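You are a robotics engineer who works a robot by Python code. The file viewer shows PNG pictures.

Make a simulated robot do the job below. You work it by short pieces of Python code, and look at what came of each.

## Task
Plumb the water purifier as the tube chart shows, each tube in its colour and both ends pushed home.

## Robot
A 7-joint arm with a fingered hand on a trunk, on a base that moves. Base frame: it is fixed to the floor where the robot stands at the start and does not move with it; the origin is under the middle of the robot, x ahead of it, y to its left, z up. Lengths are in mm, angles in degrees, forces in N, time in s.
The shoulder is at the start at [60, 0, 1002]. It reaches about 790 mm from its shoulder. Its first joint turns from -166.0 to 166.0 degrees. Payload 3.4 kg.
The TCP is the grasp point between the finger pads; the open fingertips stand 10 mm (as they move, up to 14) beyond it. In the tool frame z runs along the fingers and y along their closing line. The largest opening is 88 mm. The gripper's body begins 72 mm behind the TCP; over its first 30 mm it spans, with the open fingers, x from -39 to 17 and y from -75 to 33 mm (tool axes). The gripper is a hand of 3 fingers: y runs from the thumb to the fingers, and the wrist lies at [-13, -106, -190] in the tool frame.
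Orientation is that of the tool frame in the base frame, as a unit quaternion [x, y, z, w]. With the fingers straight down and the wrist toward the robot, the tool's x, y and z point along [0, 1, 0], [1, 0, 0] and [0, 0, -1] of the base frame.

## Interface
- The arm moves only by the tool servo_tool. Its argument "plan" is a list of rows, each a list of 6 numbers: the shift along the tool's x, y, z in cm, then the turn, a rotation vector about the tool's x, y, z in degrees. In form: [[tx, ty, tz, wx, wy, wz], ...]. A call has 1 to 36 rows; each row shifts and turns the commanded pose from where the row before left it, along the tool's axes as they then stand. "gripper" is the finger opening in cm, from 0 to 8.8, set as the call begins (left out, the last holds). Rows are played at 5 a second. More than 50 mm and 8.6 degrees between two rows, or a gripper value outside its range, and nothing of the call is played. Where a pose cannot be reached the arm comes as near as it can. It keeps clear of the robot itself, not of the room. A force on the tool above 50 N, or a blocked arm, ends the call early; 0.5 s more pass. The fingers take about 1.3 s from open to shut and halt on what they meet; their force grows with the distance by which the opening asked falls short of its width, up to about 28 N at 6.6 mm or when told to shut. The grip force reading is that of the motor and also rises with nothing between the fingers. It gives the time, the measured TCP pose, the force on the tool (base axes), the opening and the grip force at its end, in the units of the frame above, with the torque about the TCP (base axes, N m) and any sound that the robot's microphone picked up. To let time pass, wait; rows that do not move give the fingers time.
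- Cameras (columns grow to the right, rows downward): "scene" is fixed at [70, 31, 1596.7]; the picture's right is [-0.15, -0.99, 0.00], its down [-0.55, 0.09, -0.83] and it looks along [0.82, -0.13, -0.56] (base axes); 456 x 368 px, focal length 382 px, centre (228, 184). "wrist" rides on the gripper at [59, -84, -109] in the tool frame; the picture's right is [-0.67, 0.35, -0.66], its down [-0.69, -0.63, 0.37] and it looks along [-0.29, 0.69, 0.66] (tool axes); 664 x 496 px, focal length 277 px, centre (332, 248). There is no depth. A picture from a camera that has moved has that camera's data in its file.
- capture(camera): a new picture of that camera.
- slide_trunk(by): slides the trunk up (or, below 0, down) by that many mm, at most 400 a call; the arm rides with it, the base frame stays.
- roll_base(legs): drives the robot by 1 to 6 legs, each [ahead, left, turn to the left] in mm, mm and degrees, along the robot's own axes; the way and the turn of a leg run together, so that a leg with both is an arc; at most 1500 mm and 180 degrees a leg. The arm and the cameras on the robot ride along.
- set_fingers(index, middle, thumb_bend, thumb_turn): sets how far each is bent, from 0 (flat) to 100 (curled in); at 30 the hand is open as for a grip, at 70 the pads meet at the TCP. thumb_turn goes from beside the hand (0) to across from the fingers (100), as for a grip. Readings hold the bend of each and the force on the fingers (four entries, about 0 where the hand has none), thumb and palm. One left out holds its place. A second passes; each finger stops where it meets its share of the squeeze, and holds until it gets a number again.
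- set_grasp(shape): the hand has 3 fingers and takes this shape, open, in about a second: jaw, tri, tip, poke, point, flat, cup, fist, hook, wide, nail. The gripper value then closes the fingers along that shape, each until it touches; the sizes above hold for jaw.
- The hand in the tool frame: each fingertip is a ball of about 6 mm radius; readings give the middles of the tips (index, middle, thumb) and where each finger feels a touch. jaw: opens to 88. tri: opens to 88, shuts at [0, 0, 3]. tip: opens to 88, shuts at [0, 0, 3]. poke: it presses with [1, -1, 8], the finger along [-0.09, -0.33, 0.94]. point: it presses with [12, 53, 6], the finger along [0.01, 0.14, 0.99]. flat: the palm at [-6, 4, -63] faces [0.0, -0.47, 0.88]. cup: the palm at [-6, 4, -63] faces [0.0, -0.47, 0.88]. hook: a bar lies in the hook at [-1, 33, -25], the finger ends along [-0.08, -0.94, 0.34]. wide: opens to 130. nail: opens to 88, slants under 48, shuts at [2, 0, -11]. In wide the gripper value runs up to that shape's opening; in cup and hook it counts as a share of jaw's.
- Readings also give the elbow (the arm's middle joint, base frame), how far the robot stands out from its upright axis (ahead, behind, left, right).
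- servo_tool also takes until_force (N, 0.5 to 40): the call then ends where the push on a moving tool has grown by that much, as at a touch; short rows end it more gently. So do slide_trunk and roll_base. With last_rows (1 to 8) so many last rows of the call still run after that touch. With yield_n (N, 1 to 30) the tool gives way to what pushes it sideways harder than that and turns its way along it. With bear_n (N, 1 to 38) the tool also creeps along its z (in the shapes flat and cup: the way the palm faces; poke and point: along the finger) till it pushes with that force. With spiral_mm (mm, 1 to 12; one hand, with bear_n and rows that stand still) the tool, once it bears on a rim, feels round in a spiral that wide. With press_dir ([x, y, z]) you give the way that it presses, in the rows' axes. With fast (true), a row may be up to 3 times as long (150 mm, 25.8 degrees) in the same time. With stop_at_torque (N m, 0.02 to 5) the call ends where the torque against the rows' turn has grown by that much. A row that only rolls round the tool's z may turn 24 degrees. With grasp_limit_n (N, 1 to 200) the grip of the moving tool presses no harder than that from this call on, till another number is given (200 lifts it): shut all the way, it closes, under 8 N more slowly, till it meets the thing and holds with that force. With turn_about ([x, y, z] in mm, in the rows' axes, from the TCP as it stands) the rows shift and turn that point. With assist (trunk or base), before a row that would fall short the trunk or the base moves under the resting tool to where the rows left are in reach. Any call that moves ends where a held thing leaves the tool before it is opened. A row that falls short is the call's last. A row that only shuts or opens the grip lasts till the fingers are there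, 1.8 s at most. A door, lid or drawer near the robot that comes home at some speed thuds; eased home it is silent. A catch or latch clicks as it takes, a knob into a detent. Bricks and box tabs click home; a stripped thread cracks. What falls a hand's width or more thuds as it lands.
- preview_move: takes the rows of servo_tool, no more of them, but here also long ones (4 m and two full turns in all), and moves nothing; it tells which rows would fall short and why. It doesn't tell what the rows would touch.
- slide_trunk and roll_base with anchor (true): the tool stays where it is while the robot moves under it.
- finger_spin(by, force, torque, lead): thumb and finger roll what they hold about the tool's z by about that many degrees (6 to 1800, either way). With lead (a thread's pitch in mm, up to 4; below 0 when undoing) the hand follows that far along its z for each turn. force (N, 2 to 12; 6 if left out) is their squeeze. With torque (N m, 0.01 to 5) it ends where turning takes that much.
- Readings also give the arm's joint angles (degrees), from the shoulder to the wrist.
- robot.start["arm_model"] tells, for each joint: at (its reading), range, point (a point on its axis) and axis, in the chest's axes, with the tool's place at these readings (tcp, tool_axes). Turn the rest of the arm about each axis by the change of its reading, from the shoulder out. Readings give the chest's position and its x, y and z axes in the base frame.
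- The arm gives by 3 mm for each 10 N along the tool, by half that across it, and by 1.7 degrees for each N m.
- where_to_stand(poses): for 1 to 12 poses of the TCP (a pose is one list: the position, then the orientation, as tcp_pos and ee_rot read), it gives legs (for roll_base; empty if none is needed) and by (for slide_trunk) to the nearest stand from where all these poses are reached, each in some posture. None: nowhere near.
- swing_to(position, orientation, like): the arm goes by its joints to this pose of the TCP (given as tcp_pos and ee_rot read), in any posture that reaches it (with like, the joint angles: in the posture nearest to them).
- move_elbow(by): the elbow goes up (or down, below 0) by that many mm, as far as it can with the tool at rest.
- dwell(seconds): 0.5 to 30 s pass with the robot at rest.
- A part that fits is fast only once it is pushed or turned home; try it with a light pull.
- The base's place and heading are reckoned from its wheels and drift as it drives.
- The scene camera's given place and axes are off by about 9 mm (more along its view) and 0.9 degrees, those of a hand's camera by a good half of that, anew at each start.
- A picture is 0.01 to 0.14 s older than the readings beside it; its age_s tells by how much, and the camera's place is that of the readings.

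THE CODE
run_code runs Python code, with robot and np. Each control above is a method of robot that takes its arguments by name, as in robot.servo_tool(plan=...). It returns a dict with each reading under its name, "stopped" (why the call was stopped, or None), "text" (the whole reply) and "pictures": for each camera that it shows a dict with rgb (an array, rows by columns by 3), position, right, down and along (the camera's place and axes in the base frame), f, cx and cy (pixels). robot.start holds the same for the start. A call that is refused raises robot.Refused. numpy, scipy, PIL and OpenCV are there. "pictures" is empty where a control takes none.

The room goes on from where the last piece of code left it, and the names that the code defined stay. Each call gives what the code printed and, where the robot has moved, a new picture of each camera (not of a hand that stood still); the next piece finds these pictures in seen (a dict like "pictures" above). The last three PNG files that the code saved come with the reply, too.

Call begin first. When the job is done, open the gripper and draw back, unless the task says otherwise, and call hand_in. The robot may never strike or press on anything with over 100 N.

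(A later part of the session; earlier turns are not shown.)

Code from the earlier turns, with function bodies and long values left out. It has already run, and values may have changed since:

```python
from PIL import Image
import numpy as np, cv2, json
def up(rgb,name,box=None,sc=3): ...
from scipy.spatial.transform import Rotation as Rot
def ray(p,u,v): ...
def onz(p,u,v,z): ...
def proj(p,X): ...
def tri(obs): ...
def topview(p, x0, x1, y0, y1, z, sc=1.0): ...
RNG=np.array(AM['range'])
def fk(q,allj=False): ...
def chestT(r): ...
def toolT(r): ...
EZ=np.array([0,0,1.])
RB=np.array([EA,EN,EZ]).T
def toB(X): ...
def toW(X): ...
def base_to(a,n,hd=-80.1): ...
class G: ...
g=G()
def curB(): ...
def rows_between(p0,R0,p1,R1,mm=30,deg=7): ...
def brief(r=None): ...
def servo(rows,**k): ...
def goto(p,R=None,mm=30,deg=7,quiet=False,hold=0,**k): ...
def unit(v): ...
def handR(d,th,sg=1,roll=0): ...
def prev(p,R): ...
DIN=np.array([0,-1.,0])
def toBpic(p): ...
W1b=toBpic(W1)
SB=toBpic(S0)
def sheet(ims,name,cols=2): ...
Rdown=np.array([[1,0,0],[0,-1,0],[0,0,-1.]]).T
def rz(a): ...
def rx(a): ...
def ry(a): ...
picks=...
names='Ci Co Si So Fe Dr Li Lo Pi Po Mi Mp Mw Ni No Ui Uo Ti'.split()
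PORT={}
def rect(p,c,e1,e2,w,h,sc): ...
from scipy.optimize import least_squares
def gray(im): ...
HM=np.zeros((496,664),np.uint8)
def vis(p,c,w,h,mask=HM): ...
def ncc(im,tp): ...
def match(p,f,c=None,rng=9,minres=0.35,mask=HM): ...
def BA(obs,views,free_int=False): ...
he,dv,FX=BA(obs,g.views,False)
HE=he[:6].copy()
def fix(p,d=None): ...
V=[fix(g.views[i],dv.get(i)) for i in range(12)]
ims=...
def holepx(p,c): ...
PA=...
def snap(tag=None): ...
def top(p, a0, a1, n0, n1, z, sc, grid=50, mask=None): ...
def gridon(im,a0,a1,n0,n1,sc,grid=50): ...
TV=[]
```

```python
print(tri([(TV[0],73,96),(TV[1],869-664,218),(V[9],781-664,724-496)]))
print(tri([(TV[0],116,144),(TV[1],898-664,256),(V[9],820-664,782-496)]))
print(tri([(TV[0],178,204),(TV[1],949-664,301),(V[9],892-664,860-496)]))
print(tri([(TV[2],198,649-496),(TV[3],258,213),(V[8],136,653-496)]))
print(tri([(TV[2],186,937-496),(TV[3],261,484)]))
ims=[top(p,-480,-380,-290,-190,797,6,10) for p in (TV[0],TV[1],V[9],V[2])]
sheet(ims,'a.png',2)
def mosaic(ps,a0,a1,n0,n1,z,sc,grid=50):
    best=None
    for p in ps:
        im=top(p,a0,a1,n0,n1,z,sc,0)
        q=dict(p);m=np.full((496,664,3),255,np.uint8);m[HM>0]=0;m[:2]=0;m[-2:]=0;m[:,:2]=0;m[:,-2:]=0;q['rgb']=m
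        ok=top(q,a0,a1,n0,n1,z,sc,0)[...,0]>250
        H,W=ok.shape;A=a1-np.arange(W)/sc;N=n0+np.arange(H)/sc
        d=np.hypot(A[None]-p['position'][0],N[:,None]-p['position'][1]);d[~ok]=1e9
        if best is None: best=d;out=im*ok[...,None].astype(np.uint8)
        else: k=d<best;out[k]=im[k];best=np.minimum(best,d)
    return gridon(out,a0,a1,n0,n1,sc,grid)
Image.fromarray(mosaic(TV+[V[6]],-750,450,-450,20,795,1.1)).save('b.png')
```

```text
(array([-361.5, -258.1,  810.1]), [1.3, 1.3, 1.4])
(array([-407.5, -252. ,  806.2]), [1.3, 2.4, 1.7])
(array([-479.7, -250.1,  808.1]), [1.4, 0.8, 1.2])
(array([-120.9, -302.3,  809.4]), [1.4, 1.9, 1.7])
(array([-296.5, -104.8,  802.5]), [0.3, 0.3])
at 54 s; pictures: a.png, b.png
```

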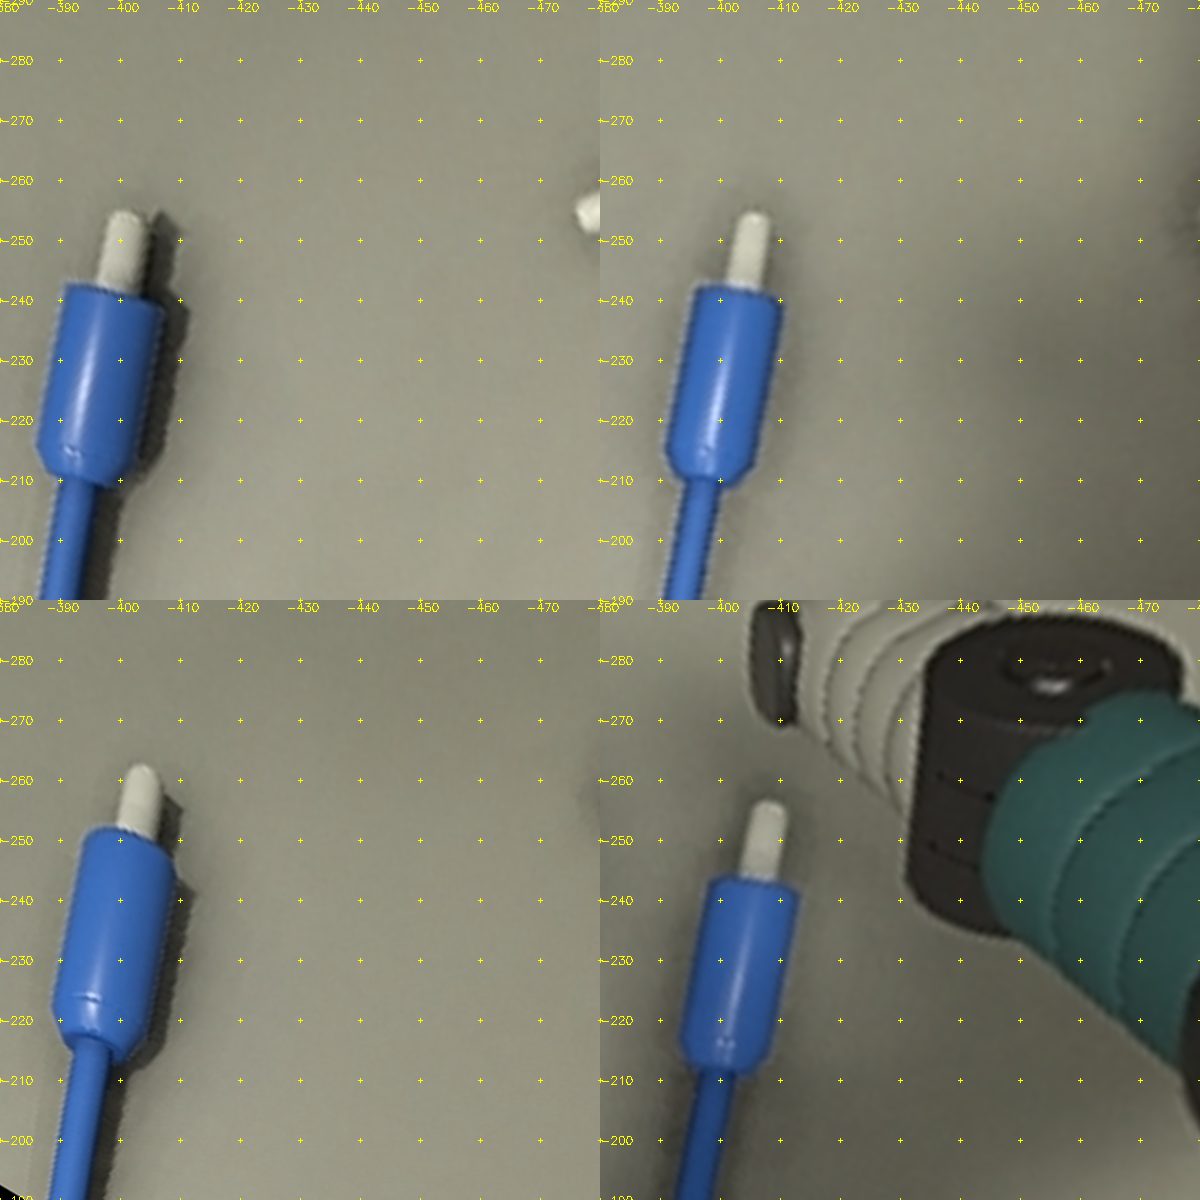

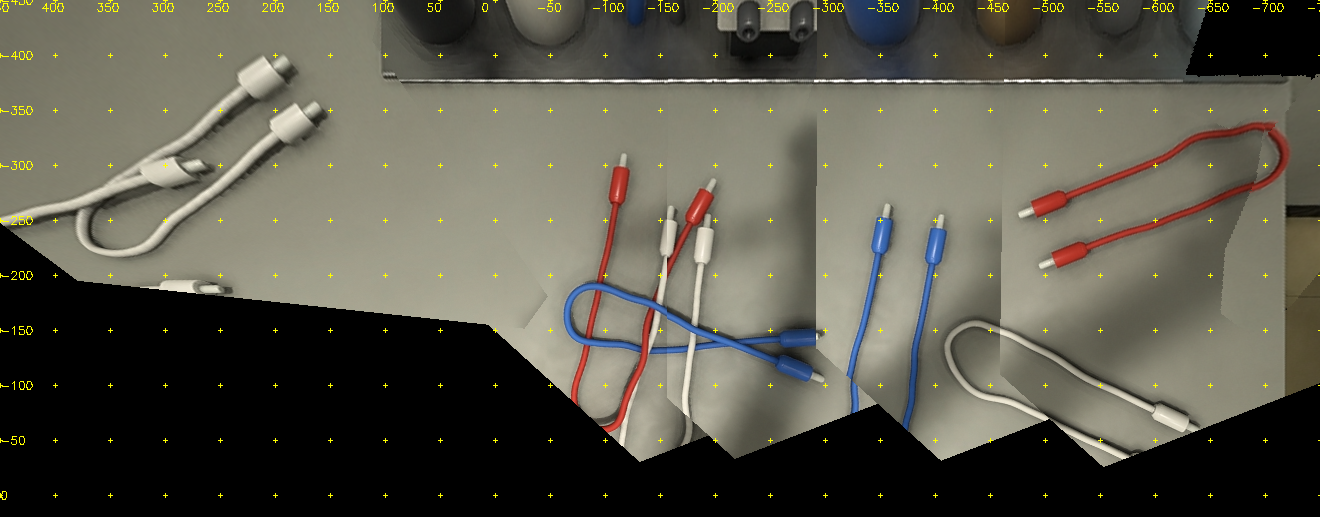

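```python
def WT(p,R):
    T=np.eye(4);T[:3,:3]=RB@R;T[:3,3]=toW(p);return T
def ik(Tt,q0,iters=60,null=True):
    q=np.array(q0,float)
    for it in range(iters):
        T,pts,axs=fk(q,True)
        e=np.concatenate([(Tt[:3,3]-T[:3,3])/300,Rot.from_matrix(Tt[:3,:3]@T[:3,:3].T).as_rotvec()])
        J=np.concatenate([np.cross(axs,T[:3,3]-pts).T/300,axs.T])
        Ji=J.T@np.linalg.inv(J@J.T+1e-3*np.eye(6));dq=Ji@e
        if null and it<iters-12:
            m=(q-RNG.mean(1))/((RNG[:,1]-RNG[:,0])/2)
            el=np.cross(axs,pts[3]-pts)[:,2]/300;el[3:]=0
            dq+=(np.eye(7)-np.linalg.pinv(J)@J)@(-0.5*m**5+0.15*el)
        elif np.linalg.norm(e)<1e-4: break
        mx=np.abs(dq).max()
        if mx>0.35: dq*=0.35/mx
        q=np.clip(q+np.degrees(dq),RNG[:,0]+1,RNG[:,1]-1)
    T,pts,axs=fk(q,True)
    return q,np.linalg.norm(Tt[:3,3]-T[:3,3])+3*np.degrees(Rot.from_matrix(Tt[:3,:3]@T[:3,:3].T).magnitude()),pts
def ikB(p,R,q0,C=None,**k):
    C=chestT(g.r) if C is None else C
    q,e,pts=ik(np.linalg.inv(C)@WT(p,R),q0,**k)
    return q,e,toB(pts@C[:3,:3].T+C[:3,3])
def chest_at(a,n,z=1001,hd=-80.1):
    C=np.eye(4);C[:3,:3]=rz(hd);C[:3,3]=toW([a,n,z]);return C
SEED=[0,30,0,90,0,45,90]
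print(toB(g.r['chest position']))
for th in (0,40):
  for n in ('Ti','Ni','Mi','Pi','Fe','Si','Ci'):
    q,e,pts=ikB(PORT[n]+[0,15,0],handR(DIN,th),SEED);print(th,n,q.round(0),round(e,1),pts[3])
for yaw in range(0,360,45):
    q,e,pts=ikB([-400,-200,807],handR(rz(yaw)@DIN,0),[0,30,0,90,0,45,((90-yaw+180)%360)-180]);print(yaw,q.round(0),round(e,1),pts[3])
for uv in [(0,243),(175,366),(348,487)]: print(onz(fix(W1b),*uv,800))
for uv in [(208,366),(156,200),(0,228),(155,198),(135,127),(234,112)]: print(onz(SB,*uv,800))
print(tri([(SB,254,131),(V[6],376,188)]),proj(SB,PORT['Ti']),proj(SB,PORT['Ci']),proj(SB,PORT['Pi']))
```

```text
[-400.3  320.6  996.4]
0 Ti [ 13.  71. -17.  10. -16.  87.  72.] 66.0 [-468.5   11.7 1050.2]
0 Ni [ -8.  71. -19.  10. -17.  99.  87.] 50.4 [-379.7    4.1 1051.8]
0 Mi [-20.  71. -17.  10. -18. 105.  97.] 77.7 [-325.3   14.1 1049.2]
0 Pi [-29.  73. -12.  23. -19.  97. 112.] 98.4 [-284.8   28.7 1040.3]
0 Fe [-36.  65. -10.  23. -20. 105. 115.] 160.5 [-261.1   52.1 1074.9]
0 Si [-41.  66.  -7.  23. -18. 106. 121.] 213.7 [-239.9   66.9 1071.8]
0 Ci [-46.  66.  -5.  23. -17. 105. 127.] 273.4 [-223.1   81.2 1069.2]
40 Ti [ -2.  46. -33.  67. -12.  27. 100.] 0.0 [-412.5   52.3 1157.1]
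40 Ni [-41.  49. -55.  75.  -6.  38. 117.] 0.0 [-285.4   81.8 1150.9]
40 Mi [-50.  58. -57.  61.  -4.  55. 126.] 0.0 [-244.5   89.  1119.8]
40 Pi [-50.  78. -59.  41.   5.  63. 136.] 0.0 [-223.1   70.8 1034.3]
40 Fe [-39.  79. -26.   3. -23.  91. 136.] 54.8 [-249.6   46.4 1014.9]
40 Si [-45.  80. -21.   3. -26.  94. 141.] 124.3 [-225.4   65.4 1009.7]
40 Ci [-50.  81. -18.   3. -26.  97. 145.] 198.6 [-207.    83.6 1006. ]
0 [-37.  46. -32.  88. -15.  60. 111.] 0.0 [-290.3   82.1 1154.9]
45 [-37.  32. -30. 111. -39.  25.  91.] 0.0 [-318.5  118.9 1202.1]
90 [  5.  24.   3. 118.   2.   1.  -4.] 0.0 [-411.   123.6 1221. ]
135 [ 34.  35.  27. 105.  37.  28. -90.] 0.0 [-485.9  108.4 1193.8]
180 [  32.   50.   29.   79.   16.   63. -109.] 0.0 [-504.3   65.1 1139.7]
225 [  23.   69.   40.   49.  -10.   96. -131.] 0.0 [-482.4   20.1 1066.8]
270 [  11.   76.   43.   34.  -35.  114. -167.] 4.3 [-428.6    1.4 1034.4]
315 [-30.  65. -42.  58.  12.  93. 132.] 0.0 [-297.7   34.1 1081.9]
[-207.5    9.   800. ]
[-407.    8.  800.]
[-710.3    5.8  800. ]
[-687.8    0.8  800. ]
[-43.4   2.5 800. ]
[-33.4 498.3 800. ]
[-30.5   3.8 800. ]
[573.4  -4.3 800. ]
[ 588.8 -511.3  800. ]
(array([  73.7, -407.9,  950.5]), [2.6, 2.6]) [358.4 264.8] [245.5 131. ] [275.1 194.6]
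at 54 s; pictures: none, as the robot has not moved
```

```python
goto([-350,-60,1100],rx(-10)@Rdown)
def swing(p,R,like):
    T=WT(p,R)
    g.r=robot.swing_to(position=[float(x) for x in T[:3,3]],orientation=[float(x) for x in Rot.from_matrix(T[:3,:3]).as_quat()],like=[float(x) for x in like]);brief();return g.r
pt=np.array([-380,-100,1100.]);Rt=handR(rz(30)@DIN,20)
q,e,pts=ikB(pt,Rt,SEED);print(q,e)
q0=np.array(g.r['joint angles']);C=chestT(g.r)
for t in np.linspace(0,1,9):
    T,P_,_=fk(q0+(q-q0)*t,True);print(toB((C@T)[:3,3]),toB(C[:3,:3]@P_[3]+C[:3,3]))
try: swing(pt,Rt,q)
except robot.Refused as ex: print('refused',ex)
```

```text
t 56.4 B [-349.5  -61.  1097.8] F [ 0.5  0.4 -0.4] w 87.3 ff 0.0 q [  81.  -68.   38.  125. -108.  -80.  135.] 
   err [ 0.5 -1.  -2.2] 0.36
[ -4.7 -21.1   9.6 113.5 -30.8  61.9  89.5] 0.0008269354619409835
[-350.3  -61.2 1097.7] [-168.9  273.5 1122.3]
[-330.1  -97.5 1174.2] [-189.5  313.4 1146.3]
[-325.8 -113.2 1251.4] [-218.5  344.9 1168.6]
[-344.9 -118.5 1308.6] [-253.   366.4 1188.9]
[-379.9 -124.8 1330. ] [-289.9  376.9 1207. ]
[-413.2 -135.6 1309.1] [-325.8  376.4 1222.7]
[-427.6 -143.7 1252.2] [-357.7  365.8 1236. ]
[-415.  -135.4 1175.3] [-382.9  347.1 1246.5]
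[-380. -100. 1100.] [-399.5  322.7 1254.4]
t 61.0 B [-379.8  -99.5 1100.2] F [0.5 0.  0.7] w 87.9 ff 0.1 q [ -4. -21.  10. 114. -30.  62.  89.]
at 61 s; pictures: scene, wrist
```

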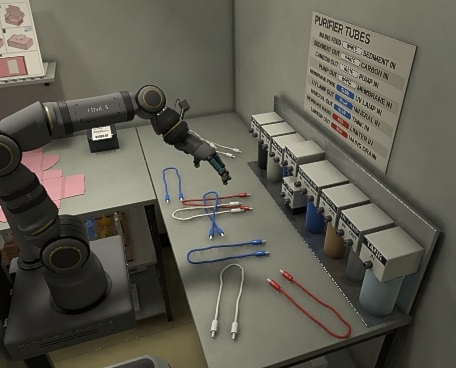

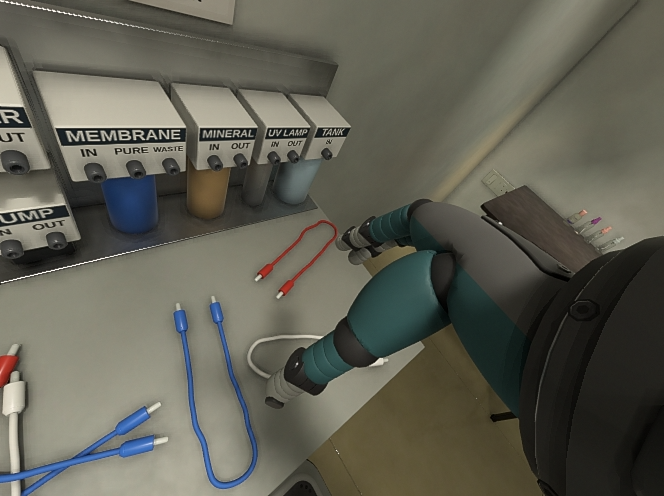

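```python
def grip(w,n=1,**k): return servo([[0]*6]*n,gripper=w/10,**k)
def toolpt(p,x): 
    t,R=p['tool'];return t+R@np.array(x,float)
def zoom(p,box,sc,pts=()):
    im=Image.fromarray(np.asarray(p['rgb']).astype(np.uint8)).crop(box);im=np.array(im.resize((int(im.width*sc),int(im.height*sc)),Image.BICUBIC))
    for X,rad in pts:
        uv=(proj(p,X)+0.5-box[:2])*sc-0.5;d=(X-p['position'])@p['along']
        cv2.circle(im,(int(round(uv[0])),int(round(uv[1]))),max(1,int(rad*p['f']/d*sc)),(0,255,0),1)
    return im
ims=[]
for sh in ('jaw','tri','tip','nail'):
    g.r=robot.set_grasp(shape=sh)
    for w in (34,14):
        grip(w,2);print(sh,w,g.r['gripper_width'],g.r['fingertips'],g.r['bend'])
        p=snap();ims.append(zoom(p,(270,210,440,380),2,[(toolpt(p,t),6) for t in g.r['fingertips']]))
sheet(ims,'a.png',4)
```

```text
jaw 34 31.7 [[5.2, 23.5, 3.7], [-8.8, 22.4, 3.3], [0.1, -23.1, 3.2]] [54.0, 54.0, 56.0, 100.0]
jaw 14 12.5 [[5.3, 12.6, 3.1], [-9.5, 12.9, 4.3], [-0.3, -14.4, 2.7]] [64.0, 63.0, 65.0, 100.0]
tri 34 34.3 [[6.3, 22.5, 4.9], [-7.6, 23.0, 4.1], [-0.1, -23.9, 1.9]] [54.0, 54.0, 54.0, 100.0]
tri 14 13.4 [[7.7, 13.0, 4.6], [-6.8, 13.5, 4.4], [0.2, -13.6, 3.1]] [63.0, 63.0, 64.0, 100.0]
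tip 34 34.3 [[-0.3, 23.2, 2.3], [-7.1, -3.0, -40.4], [0.4, -23.1, 1.3]] [54.0, 93.0, 55.0, 100.0]
tip 14 11.2 [[0.1, 11.5, 3.1], [-7.1, -3.0, -40.4], [-0.8, -14.6, 2.4]] [63.0, 93.0, 65.0, 100.0]
nail 34 33.7 [[1.3, 22.6, -9.5], [-7.4, -3.3, -39.0], [1.4, -23.2, -12.1]] [64.0, 93.0, 43.0, 100.0]
nail 14 15.2 [[1.8, 11.9, -11.9], [-8.1, -3.0, -39.4], [2.2, -14.4, -12.4]] [73.0, 93.0, 50.0, 100.0]
at 79 s; pictures: scene, wrist, a.png
```

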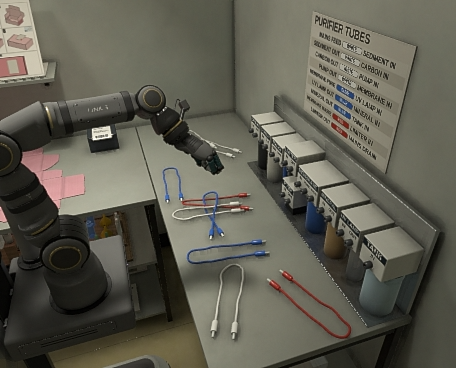

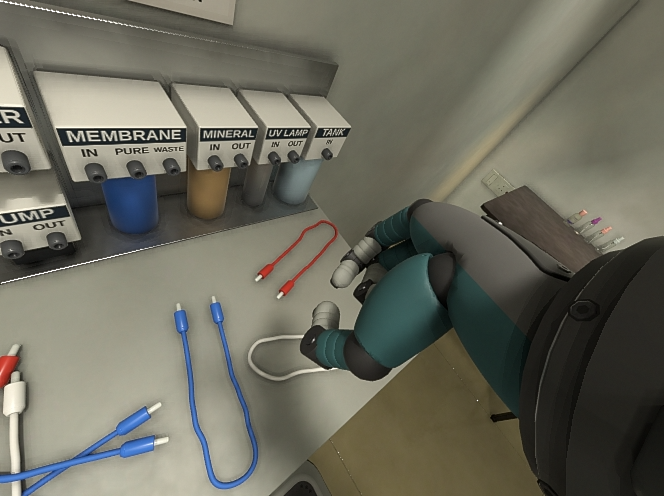

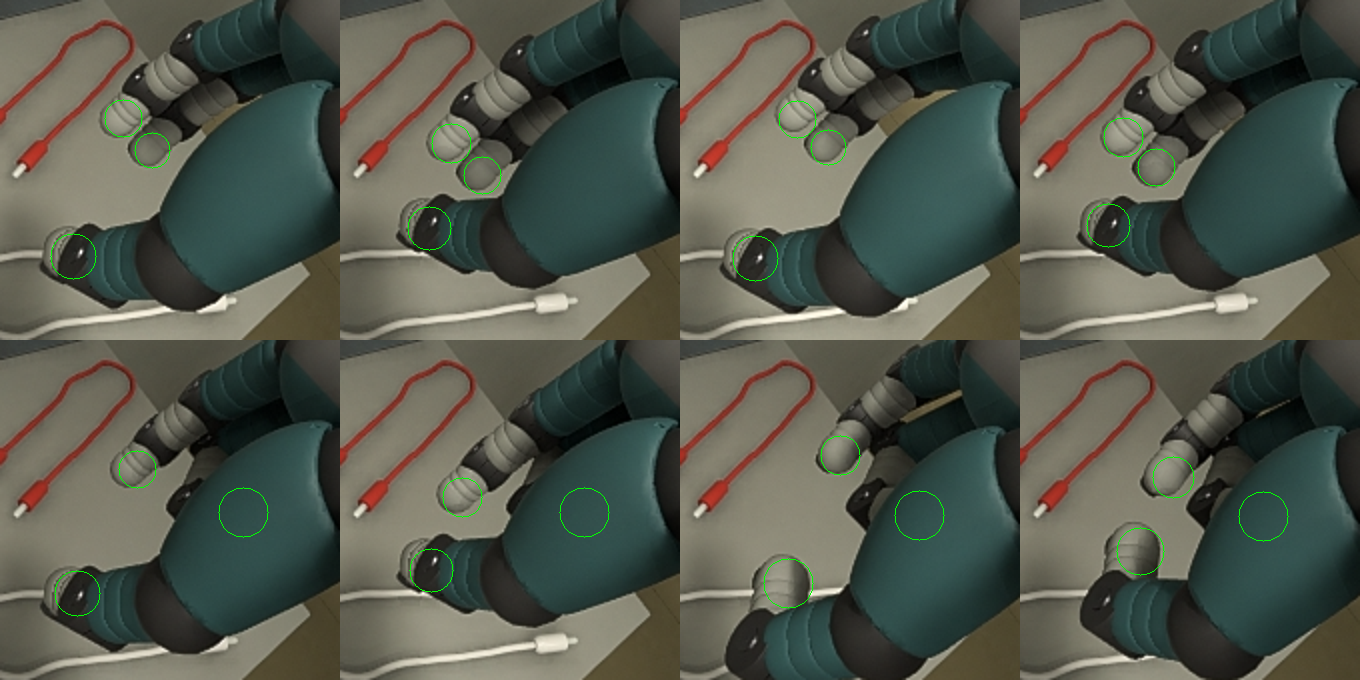

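```python
g.r=robot.set_grasp(shape='tip');grip(30,1)
Rg=handR(DIN,40)
goto([-440,-300,860],Rg,quiet=True)
goto([-440,-300,818],Rg,hold=2)
def tips():
    p,R=curB();return np.array([p+R@np.array(t) for t in g.r['fingertips']])
print(tips())
goto([-440,-300,798],Rg,mm=1.5,until_force=2)
print(tips());print(g.r['text'])
g.r=robot.dwell(seconds=0.6);brief();print(tips(),g.r['finger forces'])
goto([-400,-250,880],Rg,hold=2)
p=snap();Image.fromarray(top(p,-440,-320,-290,-170,807,7,10)).save('a.png')
```

```text
t 85.7 B [-438.5 -299.5  819. ] F [-0.1 -0.2 -0.3] w 28.8 ff 0.0 q [-30.  46. -26.  96. -63.  30. 172.] 
   err [1.5 0.5 1. ] 0.44
[[-459.4 -302.4  816.8]
 [-435.8 -269.4  844.5]
 [-416.6 -301.   817.2]]
t 87.8 B [-440.3 -299.5  810.5] F [-0.1  0.   0.2] w 29.6 ff 0.0 q [-31.  48. -28.  96. -62.  29. 172.] STOP:stopped in row 8: the force on the tool changed by as much as was asked; the commanded pose now lies on the row's line, as far along as the tool got
   err [-0.3  0.5 12.5] 0.36
[[-461.2 -302.3  808.3]
 [-437.5 -269.5  836.1]
 [-418.4 -301.1  808.7]]
time: 87.8
tcp_pos: [835.7, -251.2, 810.5]
ee_rot: [0.72, -0.604, 0.262, 0.217]
force: [-0.1, 0.0, 0.2]
wrist_torque: [-0.02, 0.03, 0.01]
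gripper_width: 29.6
finger_force: 0.0
shape: tip
bend: [56.0, 93.0, 57.0, 100.0]
finger forces: [0.3, 0.0, 0.0, 0.0, 0.7, 0.0]
fingertips: [[0.8, 20.9, 3.4], [-6.6, -3.0, -38.8], [0.1, -21.9, 2.5]]
touch: [[-4.2, 22.6, 8.6], -, [-4.0, -23.9, 10.4]]
joint angles: [-31.2, 48.3, -28.3, 95.5, -61.9, 28.7, 172.5]
elbow: [904.8, 135.4, 1151.9]
joints allow a turn about the tool's z of: [130.0, -50.0]
trunk travel left (down, up): [-473.0, 117.0]
robot x, y, heading: [765.3, 364.0, -80.1]
stands out: [632.0, 270.0, 279.0, 267.0]
chest position: [770.2, 366.3, 999.3]
chest axes: [[0.1668, -0.986, 0.0001], [0.986, 0.1668, -0.0007], [0.0007, 0.0002, 1.0]]
stopped in row 8: the force on the tool changed by as much as was asked; the commanded pose now lies on the row's line, as far along as the tool got
t 88.4 B [-440.1 -299.5  810.5] F [-0.2  0.8  1.2] w 29.6 ff 0.0 q [-31.  48. -28.  96. -62.  29. 172.] 
[[-461.  -302.3  808.3]
 [-437.4 -269.6  836.1]
 [-418.2 -301.1  808.7]] [0.2, 0.0, 0.0, 0.1, 0.7, 0.1]
t 89.9 B [-398.7 -251.5  880.5] F [-1.  -0.2 -0.1] w 29.2 ff 0.1 q [-51.  35. -41. 108. -52.  34. 166.] 
   err [ 1.3 -1.5  0.5] 0.56
at 90 s; pictures: scene, wrist, a.png
```

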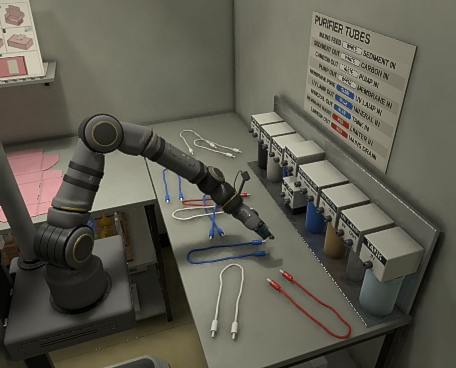

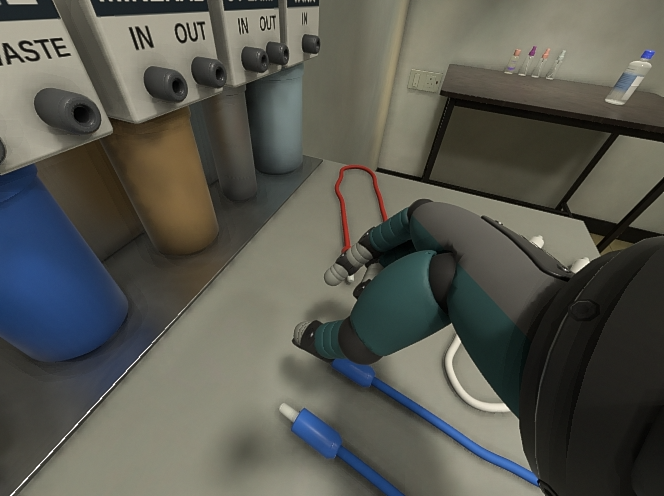

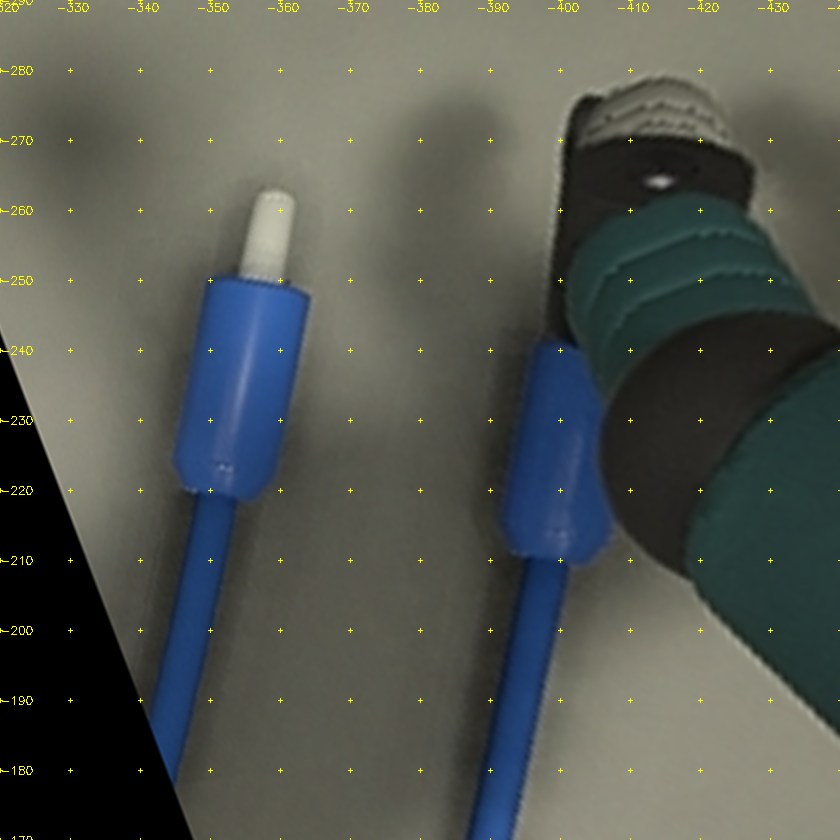

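```python
PIN=np.array([0,-0.7,3.0])
def pickpose(tip,rear,th=40,back=28.5,z=808.2,sg=1,roll=0):
    d=unit([tip[0]-rear[0],tip[1]-rear[1],0]);R=handR(d,th,sg,roll)
    c=np.array([tip[0],tip[1],z])-d*back
    return c-R@PIN,R
pp,Rp=pickpose((-359.2,-262.8),(-350.8,-219));print(pp)
goto(pp+[0,0,40],Rp,quiet=True)
goto(pp+[0,0,10],Rp,hold=2)
p1=snap()
goto(pp,Rp,mm=2.5,until_force=3,hold=1)
print(tips())
p2=snap()
grip(0,3);print(g.r['text']);print(tips())
p3=snap()
goto(curB()[0]+[0,0,30],Rp,mm=8,hold=2);print(g.r['fingertips'],g.r['finger forces'],g.r.get('touch'))
p4=snap()
sheet([zoom(p,(240,200,440,400),3) for p in(p1,p2,p3,p4)],'a.png')
```

```text
[-354.2 -232.8  810.5]
t 91.5 B [-353.6 -233.4  819.9] F [0.3 0.  0.2] w 29.2 ff 0.0 q [-57.  50. -41.  99. -33.  43. 168.] 
   err [ 0.6 -0.6 -0.6] 0.26
t 92.9 B [-354.9 -232.9  810.3] F [-0.3 -0.6  2. ] w 29.2 ff 0.0 q [-61.  54. -46.  99. -27.  40. 166.] 
   err [-0.8 -0.2 -0.2] 0.21
[[-376.  -231.7  808.2]
 [-346.3 -204.   835.7]
 [-334.9 -238.9  807.9]]
time: 94.6
tcp_pos: [908.5, -171.2, 810.2]
ee_rot: [-0.658, 0.67, -0.241, -0.245]
force: [-0.9, -0.5, 1.1]
mean force: [-0.02, 0.04, 1.29]
wrist_torque: [0.03, -0.03, -0.02]
gripper_width: 8.4
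finger_force: 12.9
shape: tip
bend: [66.0, 97.0, 65.0, 100.0]
finger forces: [12.5, 0.1, 0.0, 0.0, 12.6, 0.1]
fingertips: [[1.1, 9.7, 2.8], [-6.7, -3.4, -45.7], [-0.3, -12.2, 2.9]]
touch: [[-0.5, 7.1, 4.1], -, [0.2, -7.9, 3.7]]
joint angles: [-60.7, 53.9, -45.5, 99.2, -27.3, 40.0, 165.9]
elbow: [980.8, 204.5, 1135.7]
joints allow a turn about the tool's z of: [120.0, -70.0]
trunk travel left (down, up): [-473.0, 117.0]
robot x, y, heading: [765.3, 364.0, -80.1]
stands out: [567.0, 270.0, 279.0, 267.0]
chest position: [769.7, 366.4, 999.4]
chest axes: [[0.1668, -0.986, 0.0002], [0.986, 0.1668, -0.001], [0.0009, 0.0004, 1.0]]
[[-364.9 -233.9  808.8]
 [-345.  -199.8  840.8]
 [-343.2 -237.1  807.8]]
t 95.9 B [-355.1 -233.7  840.4] F [-0.3 -0.2  0.3] w 8.4 ff 13.0 q [-65.  53. -52. 100. -20.  41. 158.] 
   err [-0.2 -0.6  0.2] 0.13
[[1.1, 9.7, 2.8], [-6.7, -3.0, -49.0], [-0.3, -12.2, 2.9]] [11.9, 0.0, 0.1, 0.0, 12.0, 0.0] [[-0.3, 7.0, 4.3], None, [-1.1, -7.3, 3.7]]
at 96 s; pictures: scene, wrist, a.png
```

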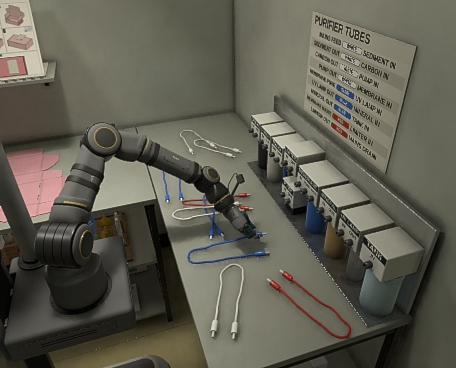

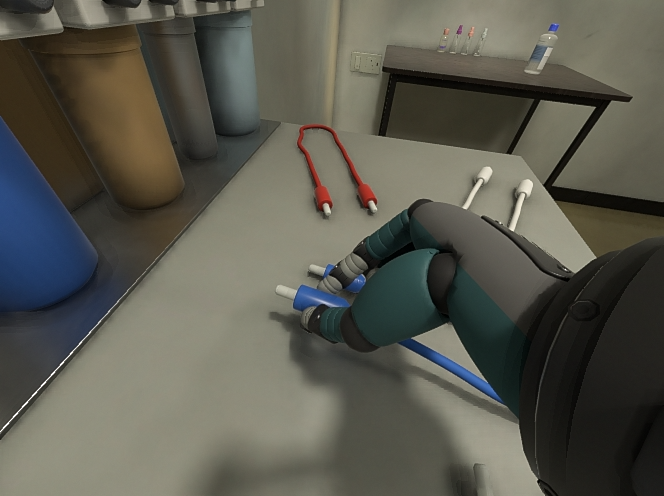

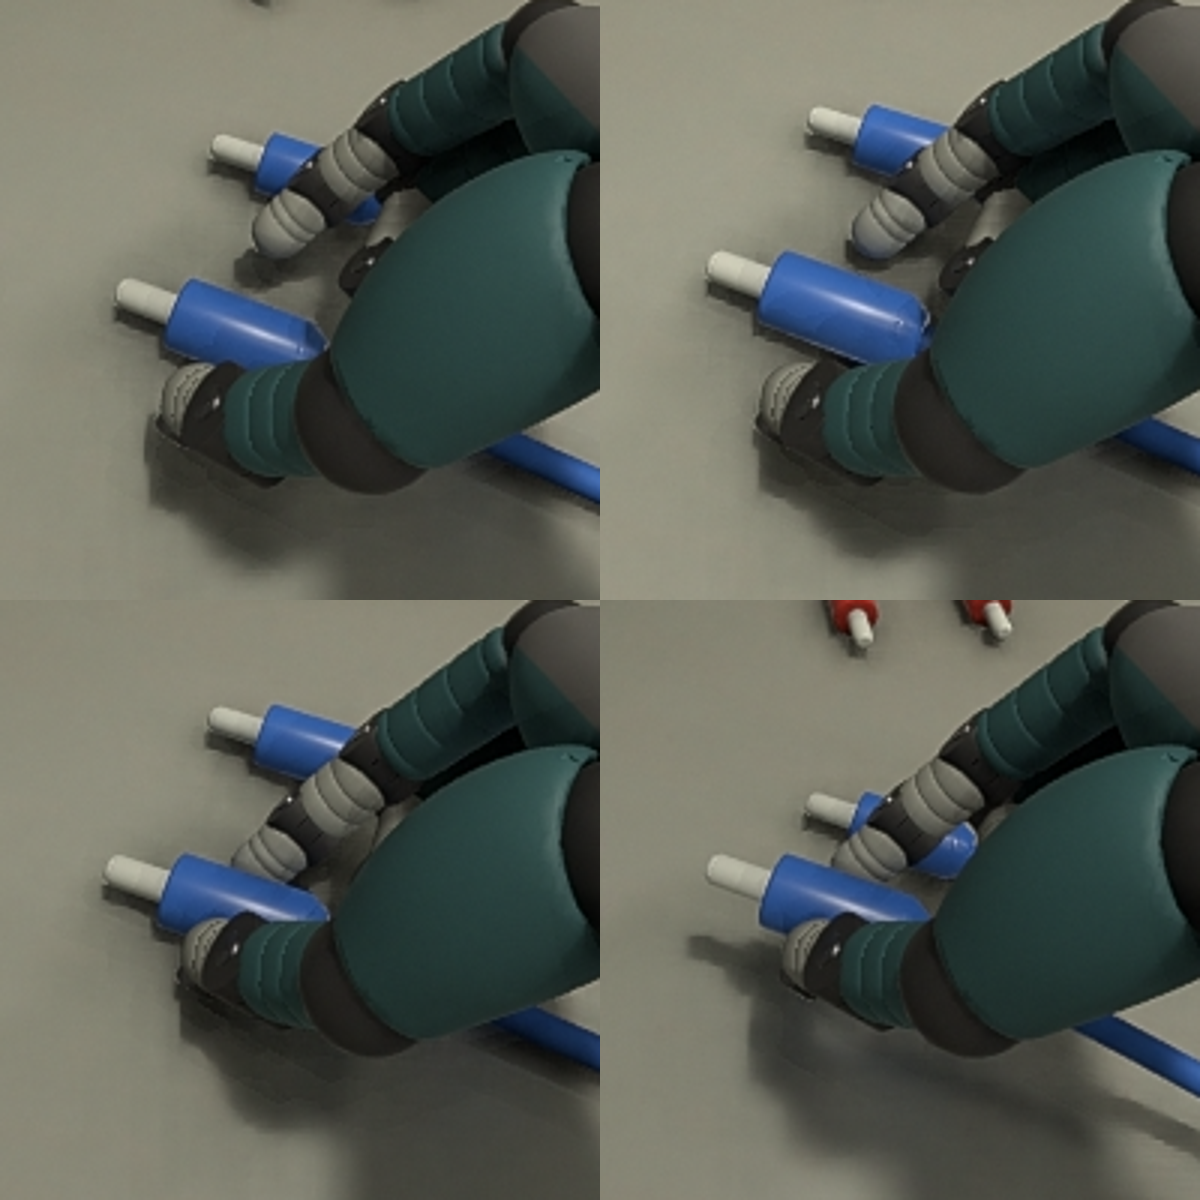

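```python
from scipy.ndimage import map_coordinates
LS=13.8;RS=3.0;RV=7.0;LV=25.5
def basis(d):
    u=unit(np.cross(d,EZ)) if abs(d[2])<0.95 else unit(np.cross(d,[1,0,0]));return u,np.cross(u,d)
def projn(p,X):
    D=X-p['position'];z=D@p['along'];return np.stack([p['cx']+p['f']*(D@p['right'])/z,p['cy']+p['f']*(D@p['down'])/z],-1)
def contour(p,tip,d,smax=(LV,LV)):
    # returns 3D points and outward 3D directions
    v=unit(tip-d*15-p['position']);u=unit(np.cross(d,v));w=np.cross(u,d)  # w points away from the camera
    if (u@p['down'])>0: u=-u   # u: up in the picture
    P=[];N=[]
    for k,sg in enumerate((1,-1)):
        for t in np.arange(2.5,LS-3,1.2): P.append(tip-d*t+sg*RS*u);N.append(sg*u)
        for t in np.arange(1.5,smax[k],1.5): P.append(tip-d*(LS+t)+sg*RV*u);N.append(sg*u)
    fw=1 if v@d>0 else -1   # the camera behind the plug sees the near half of the rim as its front edge
    for ph in np.radians([-50,-25,0,25,50]):
        e=np.sin(ph)*u-fw*np.cos(ph)*w;P.append(tip+e*(RS-0.9));N.append(d)
    for ph in np.radians([-70,-55,-40,-15,0,15,40,55,70]):
        e=np.sin(ph)*u-np.cos(ph)*w;P.append(tip-d*LS+e*RV);N.append(d)
    return np.array(P),np.array(N)
def fitplug(ps,tip0,d0,prior,smax=(LV,LV),rngs=(5,3,2,1.5),back=28.5):
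    tip0=np.array(tip0,float);d0=unit(d0);u,w=basis(d0)
    def pose(x):
        d=unit(d0+u*x[3]/57.3+w*x[4]/57.3);return tip0+x[:3],d
    x=np.zeros(5);imgs=[cv2.GaussianBlur(np.asarray(p['rgb']).astype(np.float32),(0,0),0.6) for p in ps]
    for rg in rngs:
        tg=[]
        for p,im in zip(ps,imgs):
            P,N=contour(p,*pose(x),smax);uv=projn(p,P);nn=projn(p,P+N*0.1)-uv;nn/=np.linalg.norm(nn,axis=1)[:,None]
            ts=np.arange(-rg-0.5,rg+0.51,0.25);S=uv[:,None]+nn[:,None]*ts[None,:,None]
            c=np.stack([map_coordinates(im[...,k],[S[...,1],S[...,0]],order=1,mode='nearest') for k in range(3)],-1)
            gr=np.linalg.norm(c[:,4:]-c[:,:-4],axis=-1);tt=ts[2:-2];sc=gr*np.exp(-0.5*(tt/(rg*1.0))**2)
            j=sc.argmax(1);gm=gr[np.arange(len(j)),j]
            ww=np.clip(gr-0.7*gm[:,None],0,None)*(np.abs(tt[None]-tt[j][:,None])<1.1);t=(ww*tt).sum(1)/(ww.sum(1)+1e-9)
            tg.append((uv+nn*t[:,None],nn,np.clip(gm/25,0,1)))
        def res(x):
            tip,d=pose(x);o=[]
            for p,(q,nn,wt) in zip(ps,tg): o.append(((projn(p,contour(p,tip,d,smax)[0])-q)*nn).sum(1)*wt/0.7)
            o=np.concatenate(o);o=np.sign(o)*np.sqrt(np.log1p(o**2))
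            return np.concatenate([o,prior(tip,d)])
        sol=least_squares(res,x,diff_step=None);x=sol.x
    return (*pose(x),sol.cost)
def drawplug(p,tip,d,half=60,sc=4,smax=(LV,LV),extra=()):
    c=proj(p,tip-d*18);box=(int(c[0]-half),int(c[1]-half*0.75),int(c[0]+half),int(c[1]+half*0.75))
    im=zoom(p,box,sc,extra)
    for uv in (projn(p,contour(p,tip,d,smax)[0])+0.5-box[:2])*sc-0.5: cv2.circle(im,(int(round(uv[0])),int(round(uv[1]))),1,(0,255,0),-1)
    return im
def tableprior(tip,d): return [((tip-d*26)[2]-807.4)/0.5,d[2]*57.3/1.0]
CAMT=None
def intool(p):
    t,R=p['tool'];q=dict(p);q['position']=R.T@(p['position']-t)
    for k in('right','down','along'): q[k]=R.T@p[k]
    return q
allc=[intool(fix(v) if i<12 else v) for i,v in enumerate(g.views)]
CAMT=dict(position=np.mean([c['position'] for c in allc],0),f=277.2,cx=331.5,cy=247.5)
Rm=Rot.from_matrix([np.array([c['right'],c['down'],c['along']]).T for c in allc]).mean().as_matrix()
CAMT.update(right=Rm[:,0],down=Rm[:,1],along=Rm[:,2]);print(CAMT['position'],np.std([c['position'] for c in allc],0))
def intool(p): return dict(CAMT,rgb=p['rgb'])
d0=unit([-8.4,-43.8,0])
tp,dd,c=fitplug([p,p1],[-359.2,-262.8,807.4],d0,tableprior);print(tp,dd*57.3,c)
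def inhand(p,tip0,d0,ymid=None):
    ft=np.array(g.r['fingertips']);ym=(ft[0,1]+ft[2,1])/2 if ymid is None else ymid
    mid=(ft[0]+ft[2])/2
    def pr(tip,d):
        c=tip+d*((mid-tip)@d)
        return [(c[1]-ym)/0.4,(d[1]-d0[1])*57.3/1.5,np.linalg.norm((c-mid)[[0,2]])/3]
    return fitplug([intool(p)],tip0,d0,pr,smax=(22,8))
t2,R2=p2['tool'];tt0,dt0=R2.T@(tp-t2),R2.T@dd;print(tt0,dt0*57.3)
ims=[drawplug(p,tp,dd),drawplug(p1,tp,dd)]
for pk in (p3,p4):
    tt,dt,c=inhand(pk,tt0,dt0);print(tt,dt*57.3,c);ims.append(drawplug(intool(pk),tt,dt,smax=(22,8)))
sheet(ims,'a.png')
```

```text
[  62.7  -89.1 -115.4] [1.  0.9 0.7]
[-359.7 -261.9  806.1] [-11.  -56.2  -0.8] 24.719718402316655
[19.7 -0.8 22.1] [43.3  0.1 37.6]
[20.9 -1.6 22.8] [41.9 -0.7 39. ] 2.8261621228491665
[21.1 -1.4 22.5] [43.1 -0.2 37.8] 9.822601947086516
at 96 s; pictures: a.png
```

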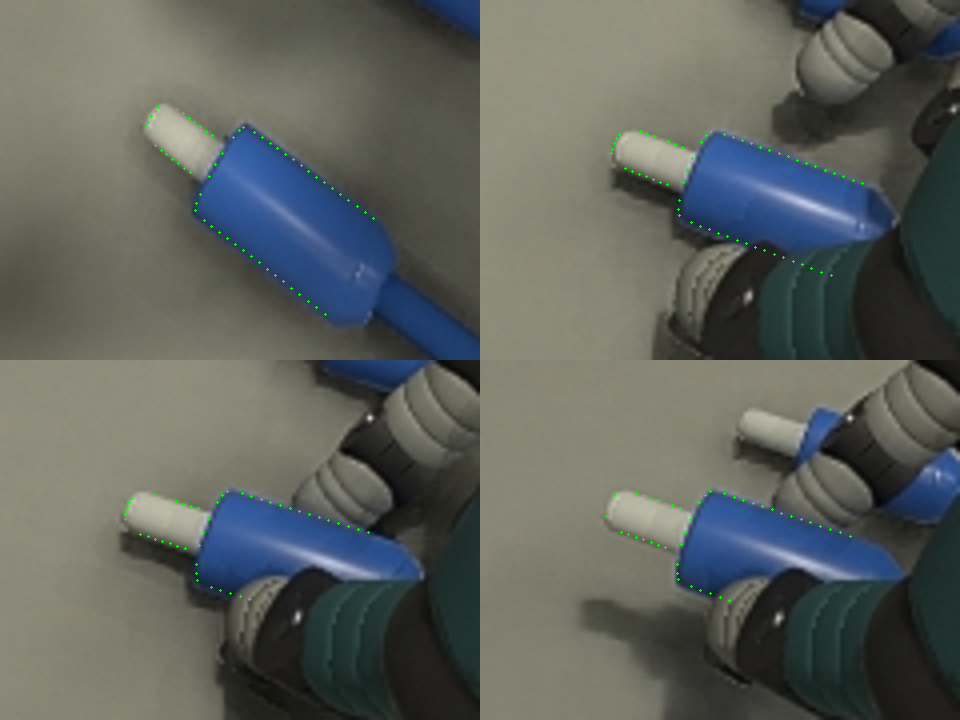

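```python
g.tip,g.dir=tt,dt
g.shift=np.zeros(3)
def plugR(roll=0,d=DIN):
    # tool orientation that puts the held plug's axis along d, the closing line level at roll 0
    dt=g.dir;yt=unit(np.array([0,1.,0])-dt*dt[1]);A=np.array([dt,yt,np.cross(dt,yt)]).T
    d=unit(d);sg=1 if dt[0]>0 else -1;yw=sg*unit(np.cross(d,EZ));yw=Rot.from_rotvec(d*np.radians(roll)).as_matrix()@yw
    return np.array([d,yw,np.cross(d,yw)]).T@A.T
def tipto(X,roll=0,d=DIN,**k):
    R=plugR(roll,d);return goto(np.array(X,float)-R@g.tip,R,**k)
def camfrom(t,R,rgb):
    return dict(CAMT,rgb=rgb,position=t+R@CAMT['position'],right=R@CAMT['right'],down=R@CAMT['down'],along=R@CAMT['along'],tool=(t,R))
def locate(p,rng=6,shift=None,verbose=True,minres=0.5):
    # returns where the purifier is, as a shift from the map, in the present readings' frame
    shift=g.shift if shift is None else shift
    q=camfrom(*p['tool'],p['rgb']);ob=[]
    for f in FX:
        m=match(q,f,c=FX[f]+shift,rng=rng,minres=minres)
        if m is not None: ob.append((f,m))
    if len(ob)<2: print('locate: too few',len(ob));return None
    X=np.array([FX[f] for f,_ in ob]);uv=np.array([m for _,m in ob]);c=q['position']
    def res(x):
        Y=(X+shift+x[:3]-c)@Rot.from_rotvec(np.radians(x[3:])).as_matrix().T+c
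        return np.concatenate([(projn(q,Y)-uv).ravel()/0.3,x[:3]/3,x[3:]/0.25])
    sol=least_squares(res,np.zeros(6),loss='soft_l1');x=sol.x
    f=lambda P:(np.array(P)+shift+x[:3]-c)@Rot.from_rotvec(np.radians(x[3:])).as_matrix().T+c
    if verbose: print('locate',len(ob),'feat; cost',round(sol.cost,1),'shift',shift+x[:3],'rot',x[3:].round(2))
    return f
def check(port,refit=True,name='a.png'):
    p=snap()
    if refit:
        g.tip,g.dir,c=inhand(p,g.tip,g.dir);print('inhand',g.tip,g.dir*57.3,round(c,1))
    f=locate(p);P=f(PORT[port]) if f else PORT[port]+g.shift
    t,R=p['tool'];tip=t+R@g.tip;print('port',P,'tip-port',tip-P,'dir',R@g.dir*57.3)
    q=camfrom(t,R,p['rgb'])
    im=drawplug(q,tip,R@g.dir,half=100,sc=4,smax=(22,8))
    c=proj(q,tip-R@g.dir*18);box=np.array([int(c[0]-100),int(c[1]-75)])
    for rad in (3.2,7.6):
        ring=P+np.array([[np.cos(a)*rad,0,np.sin(a)*rad] for a in np.linspace(0,6.28,16)])
        for uv in (projn(q,ring)+0.5-box)*4-0.5: cv2.circle(im,(int(round(uv[0])),int(round(uv[1]))),1,(255,0,255),-1)
    if name: Image.fromarray(im).save(name)
    g.P=P;g.off=tip-P;return im
P=PORT['Mp']
tipto([P[0],-270,900],mm=20,quiet=True)
tipto(P+[0,50,0],mm=20,quiet=True)
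tipto(P+[0,20,0],mm=10,hold=2)
im=check('Mp')
```

```text
t 100.4 B [-352.4 -315.6  962.3] F [ 0.5 -0.8  0.3] w 8.4 ff 12.8 q [-54.  44. -51.  82. -21.  45. 135.] 
   err [ 2.8  1.1 -0.6] 0.27
inhand [25.7 -1.8 18.6] [49.5 -1.1 28.8] 3.4
locate 9 feat; cost 1.1 shift [0.6 0.6 0.9] rot [ 0.1  0.  -0.1]
port [-353.5 -366.4  960.6] tip-port [ 2.9 19.2  4.6] dir [  1.1 -56.2  11. ]
at 101 s; pictures: scene, wrist, a.png
```

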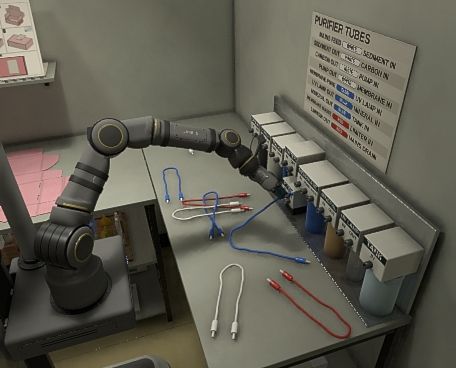

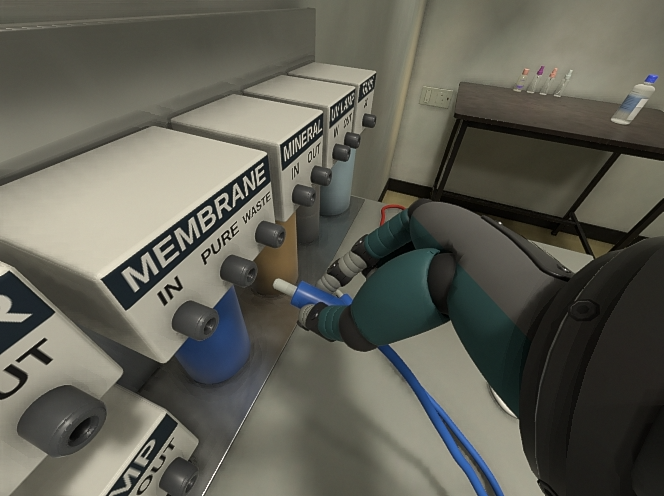

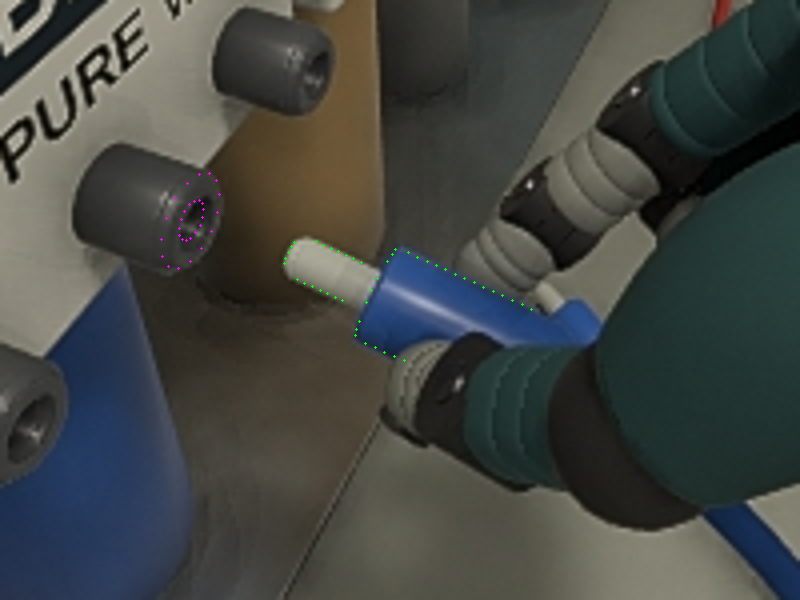

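```python
tipto(g.P+[0,14,0],mm=5,deg=4,hold=1)
i1=check('Mp')
tipto(g.P+[0,7,0],mm=5,deg=4,hold=1)
i2=check('Mp')
sheet([i1,i2],'a.png')
```

```text
t 101.9 B [-355.6 -321.7  962.5] F [-0.8  0.1 -0.2] w 8.4 ff 12.3 q [-43.  47. -44.  66. -15.  60. 121.] 
   err [-0.9 -0.9 -1.4] 0.28
inhand [26.  -1.2 18.3] [50.3 -0.2 27.5] 5.2
locate 6 feat; cost 0.7 shift [-0.9  0.  -0.3] rot [ 0.  -0.1 -0.1]
port [-354.6 -367.2  959.4] tip-port [-0.4 13.8  0.3] dir [ -1.  -57.3   1.5]
t 102.7 B [-355.2 -330.   962.5] F [ 0.3 -0.4 -0.3] w 8.4 ff 12.6 q [-40.  49. -42.  62. -14.  62. 118.] 
   err [ 0.5 -1.5 -0.5] 0.14
inhand [25.9 -0.9 18.5] [50.2  0.4 27.6] 4.4
locate 6 feat; cost 0.6 shift [-1.  -0.7 -0.4] rot [-0.1 -0.1  0. ]
port [-354.7 -368.3  959.4] tip-port [ 0.3  6.6 -0.6] dir [ -0.7 -57.3  -0. ]
at 103 s; pictures: scene, wrist, a.png
```

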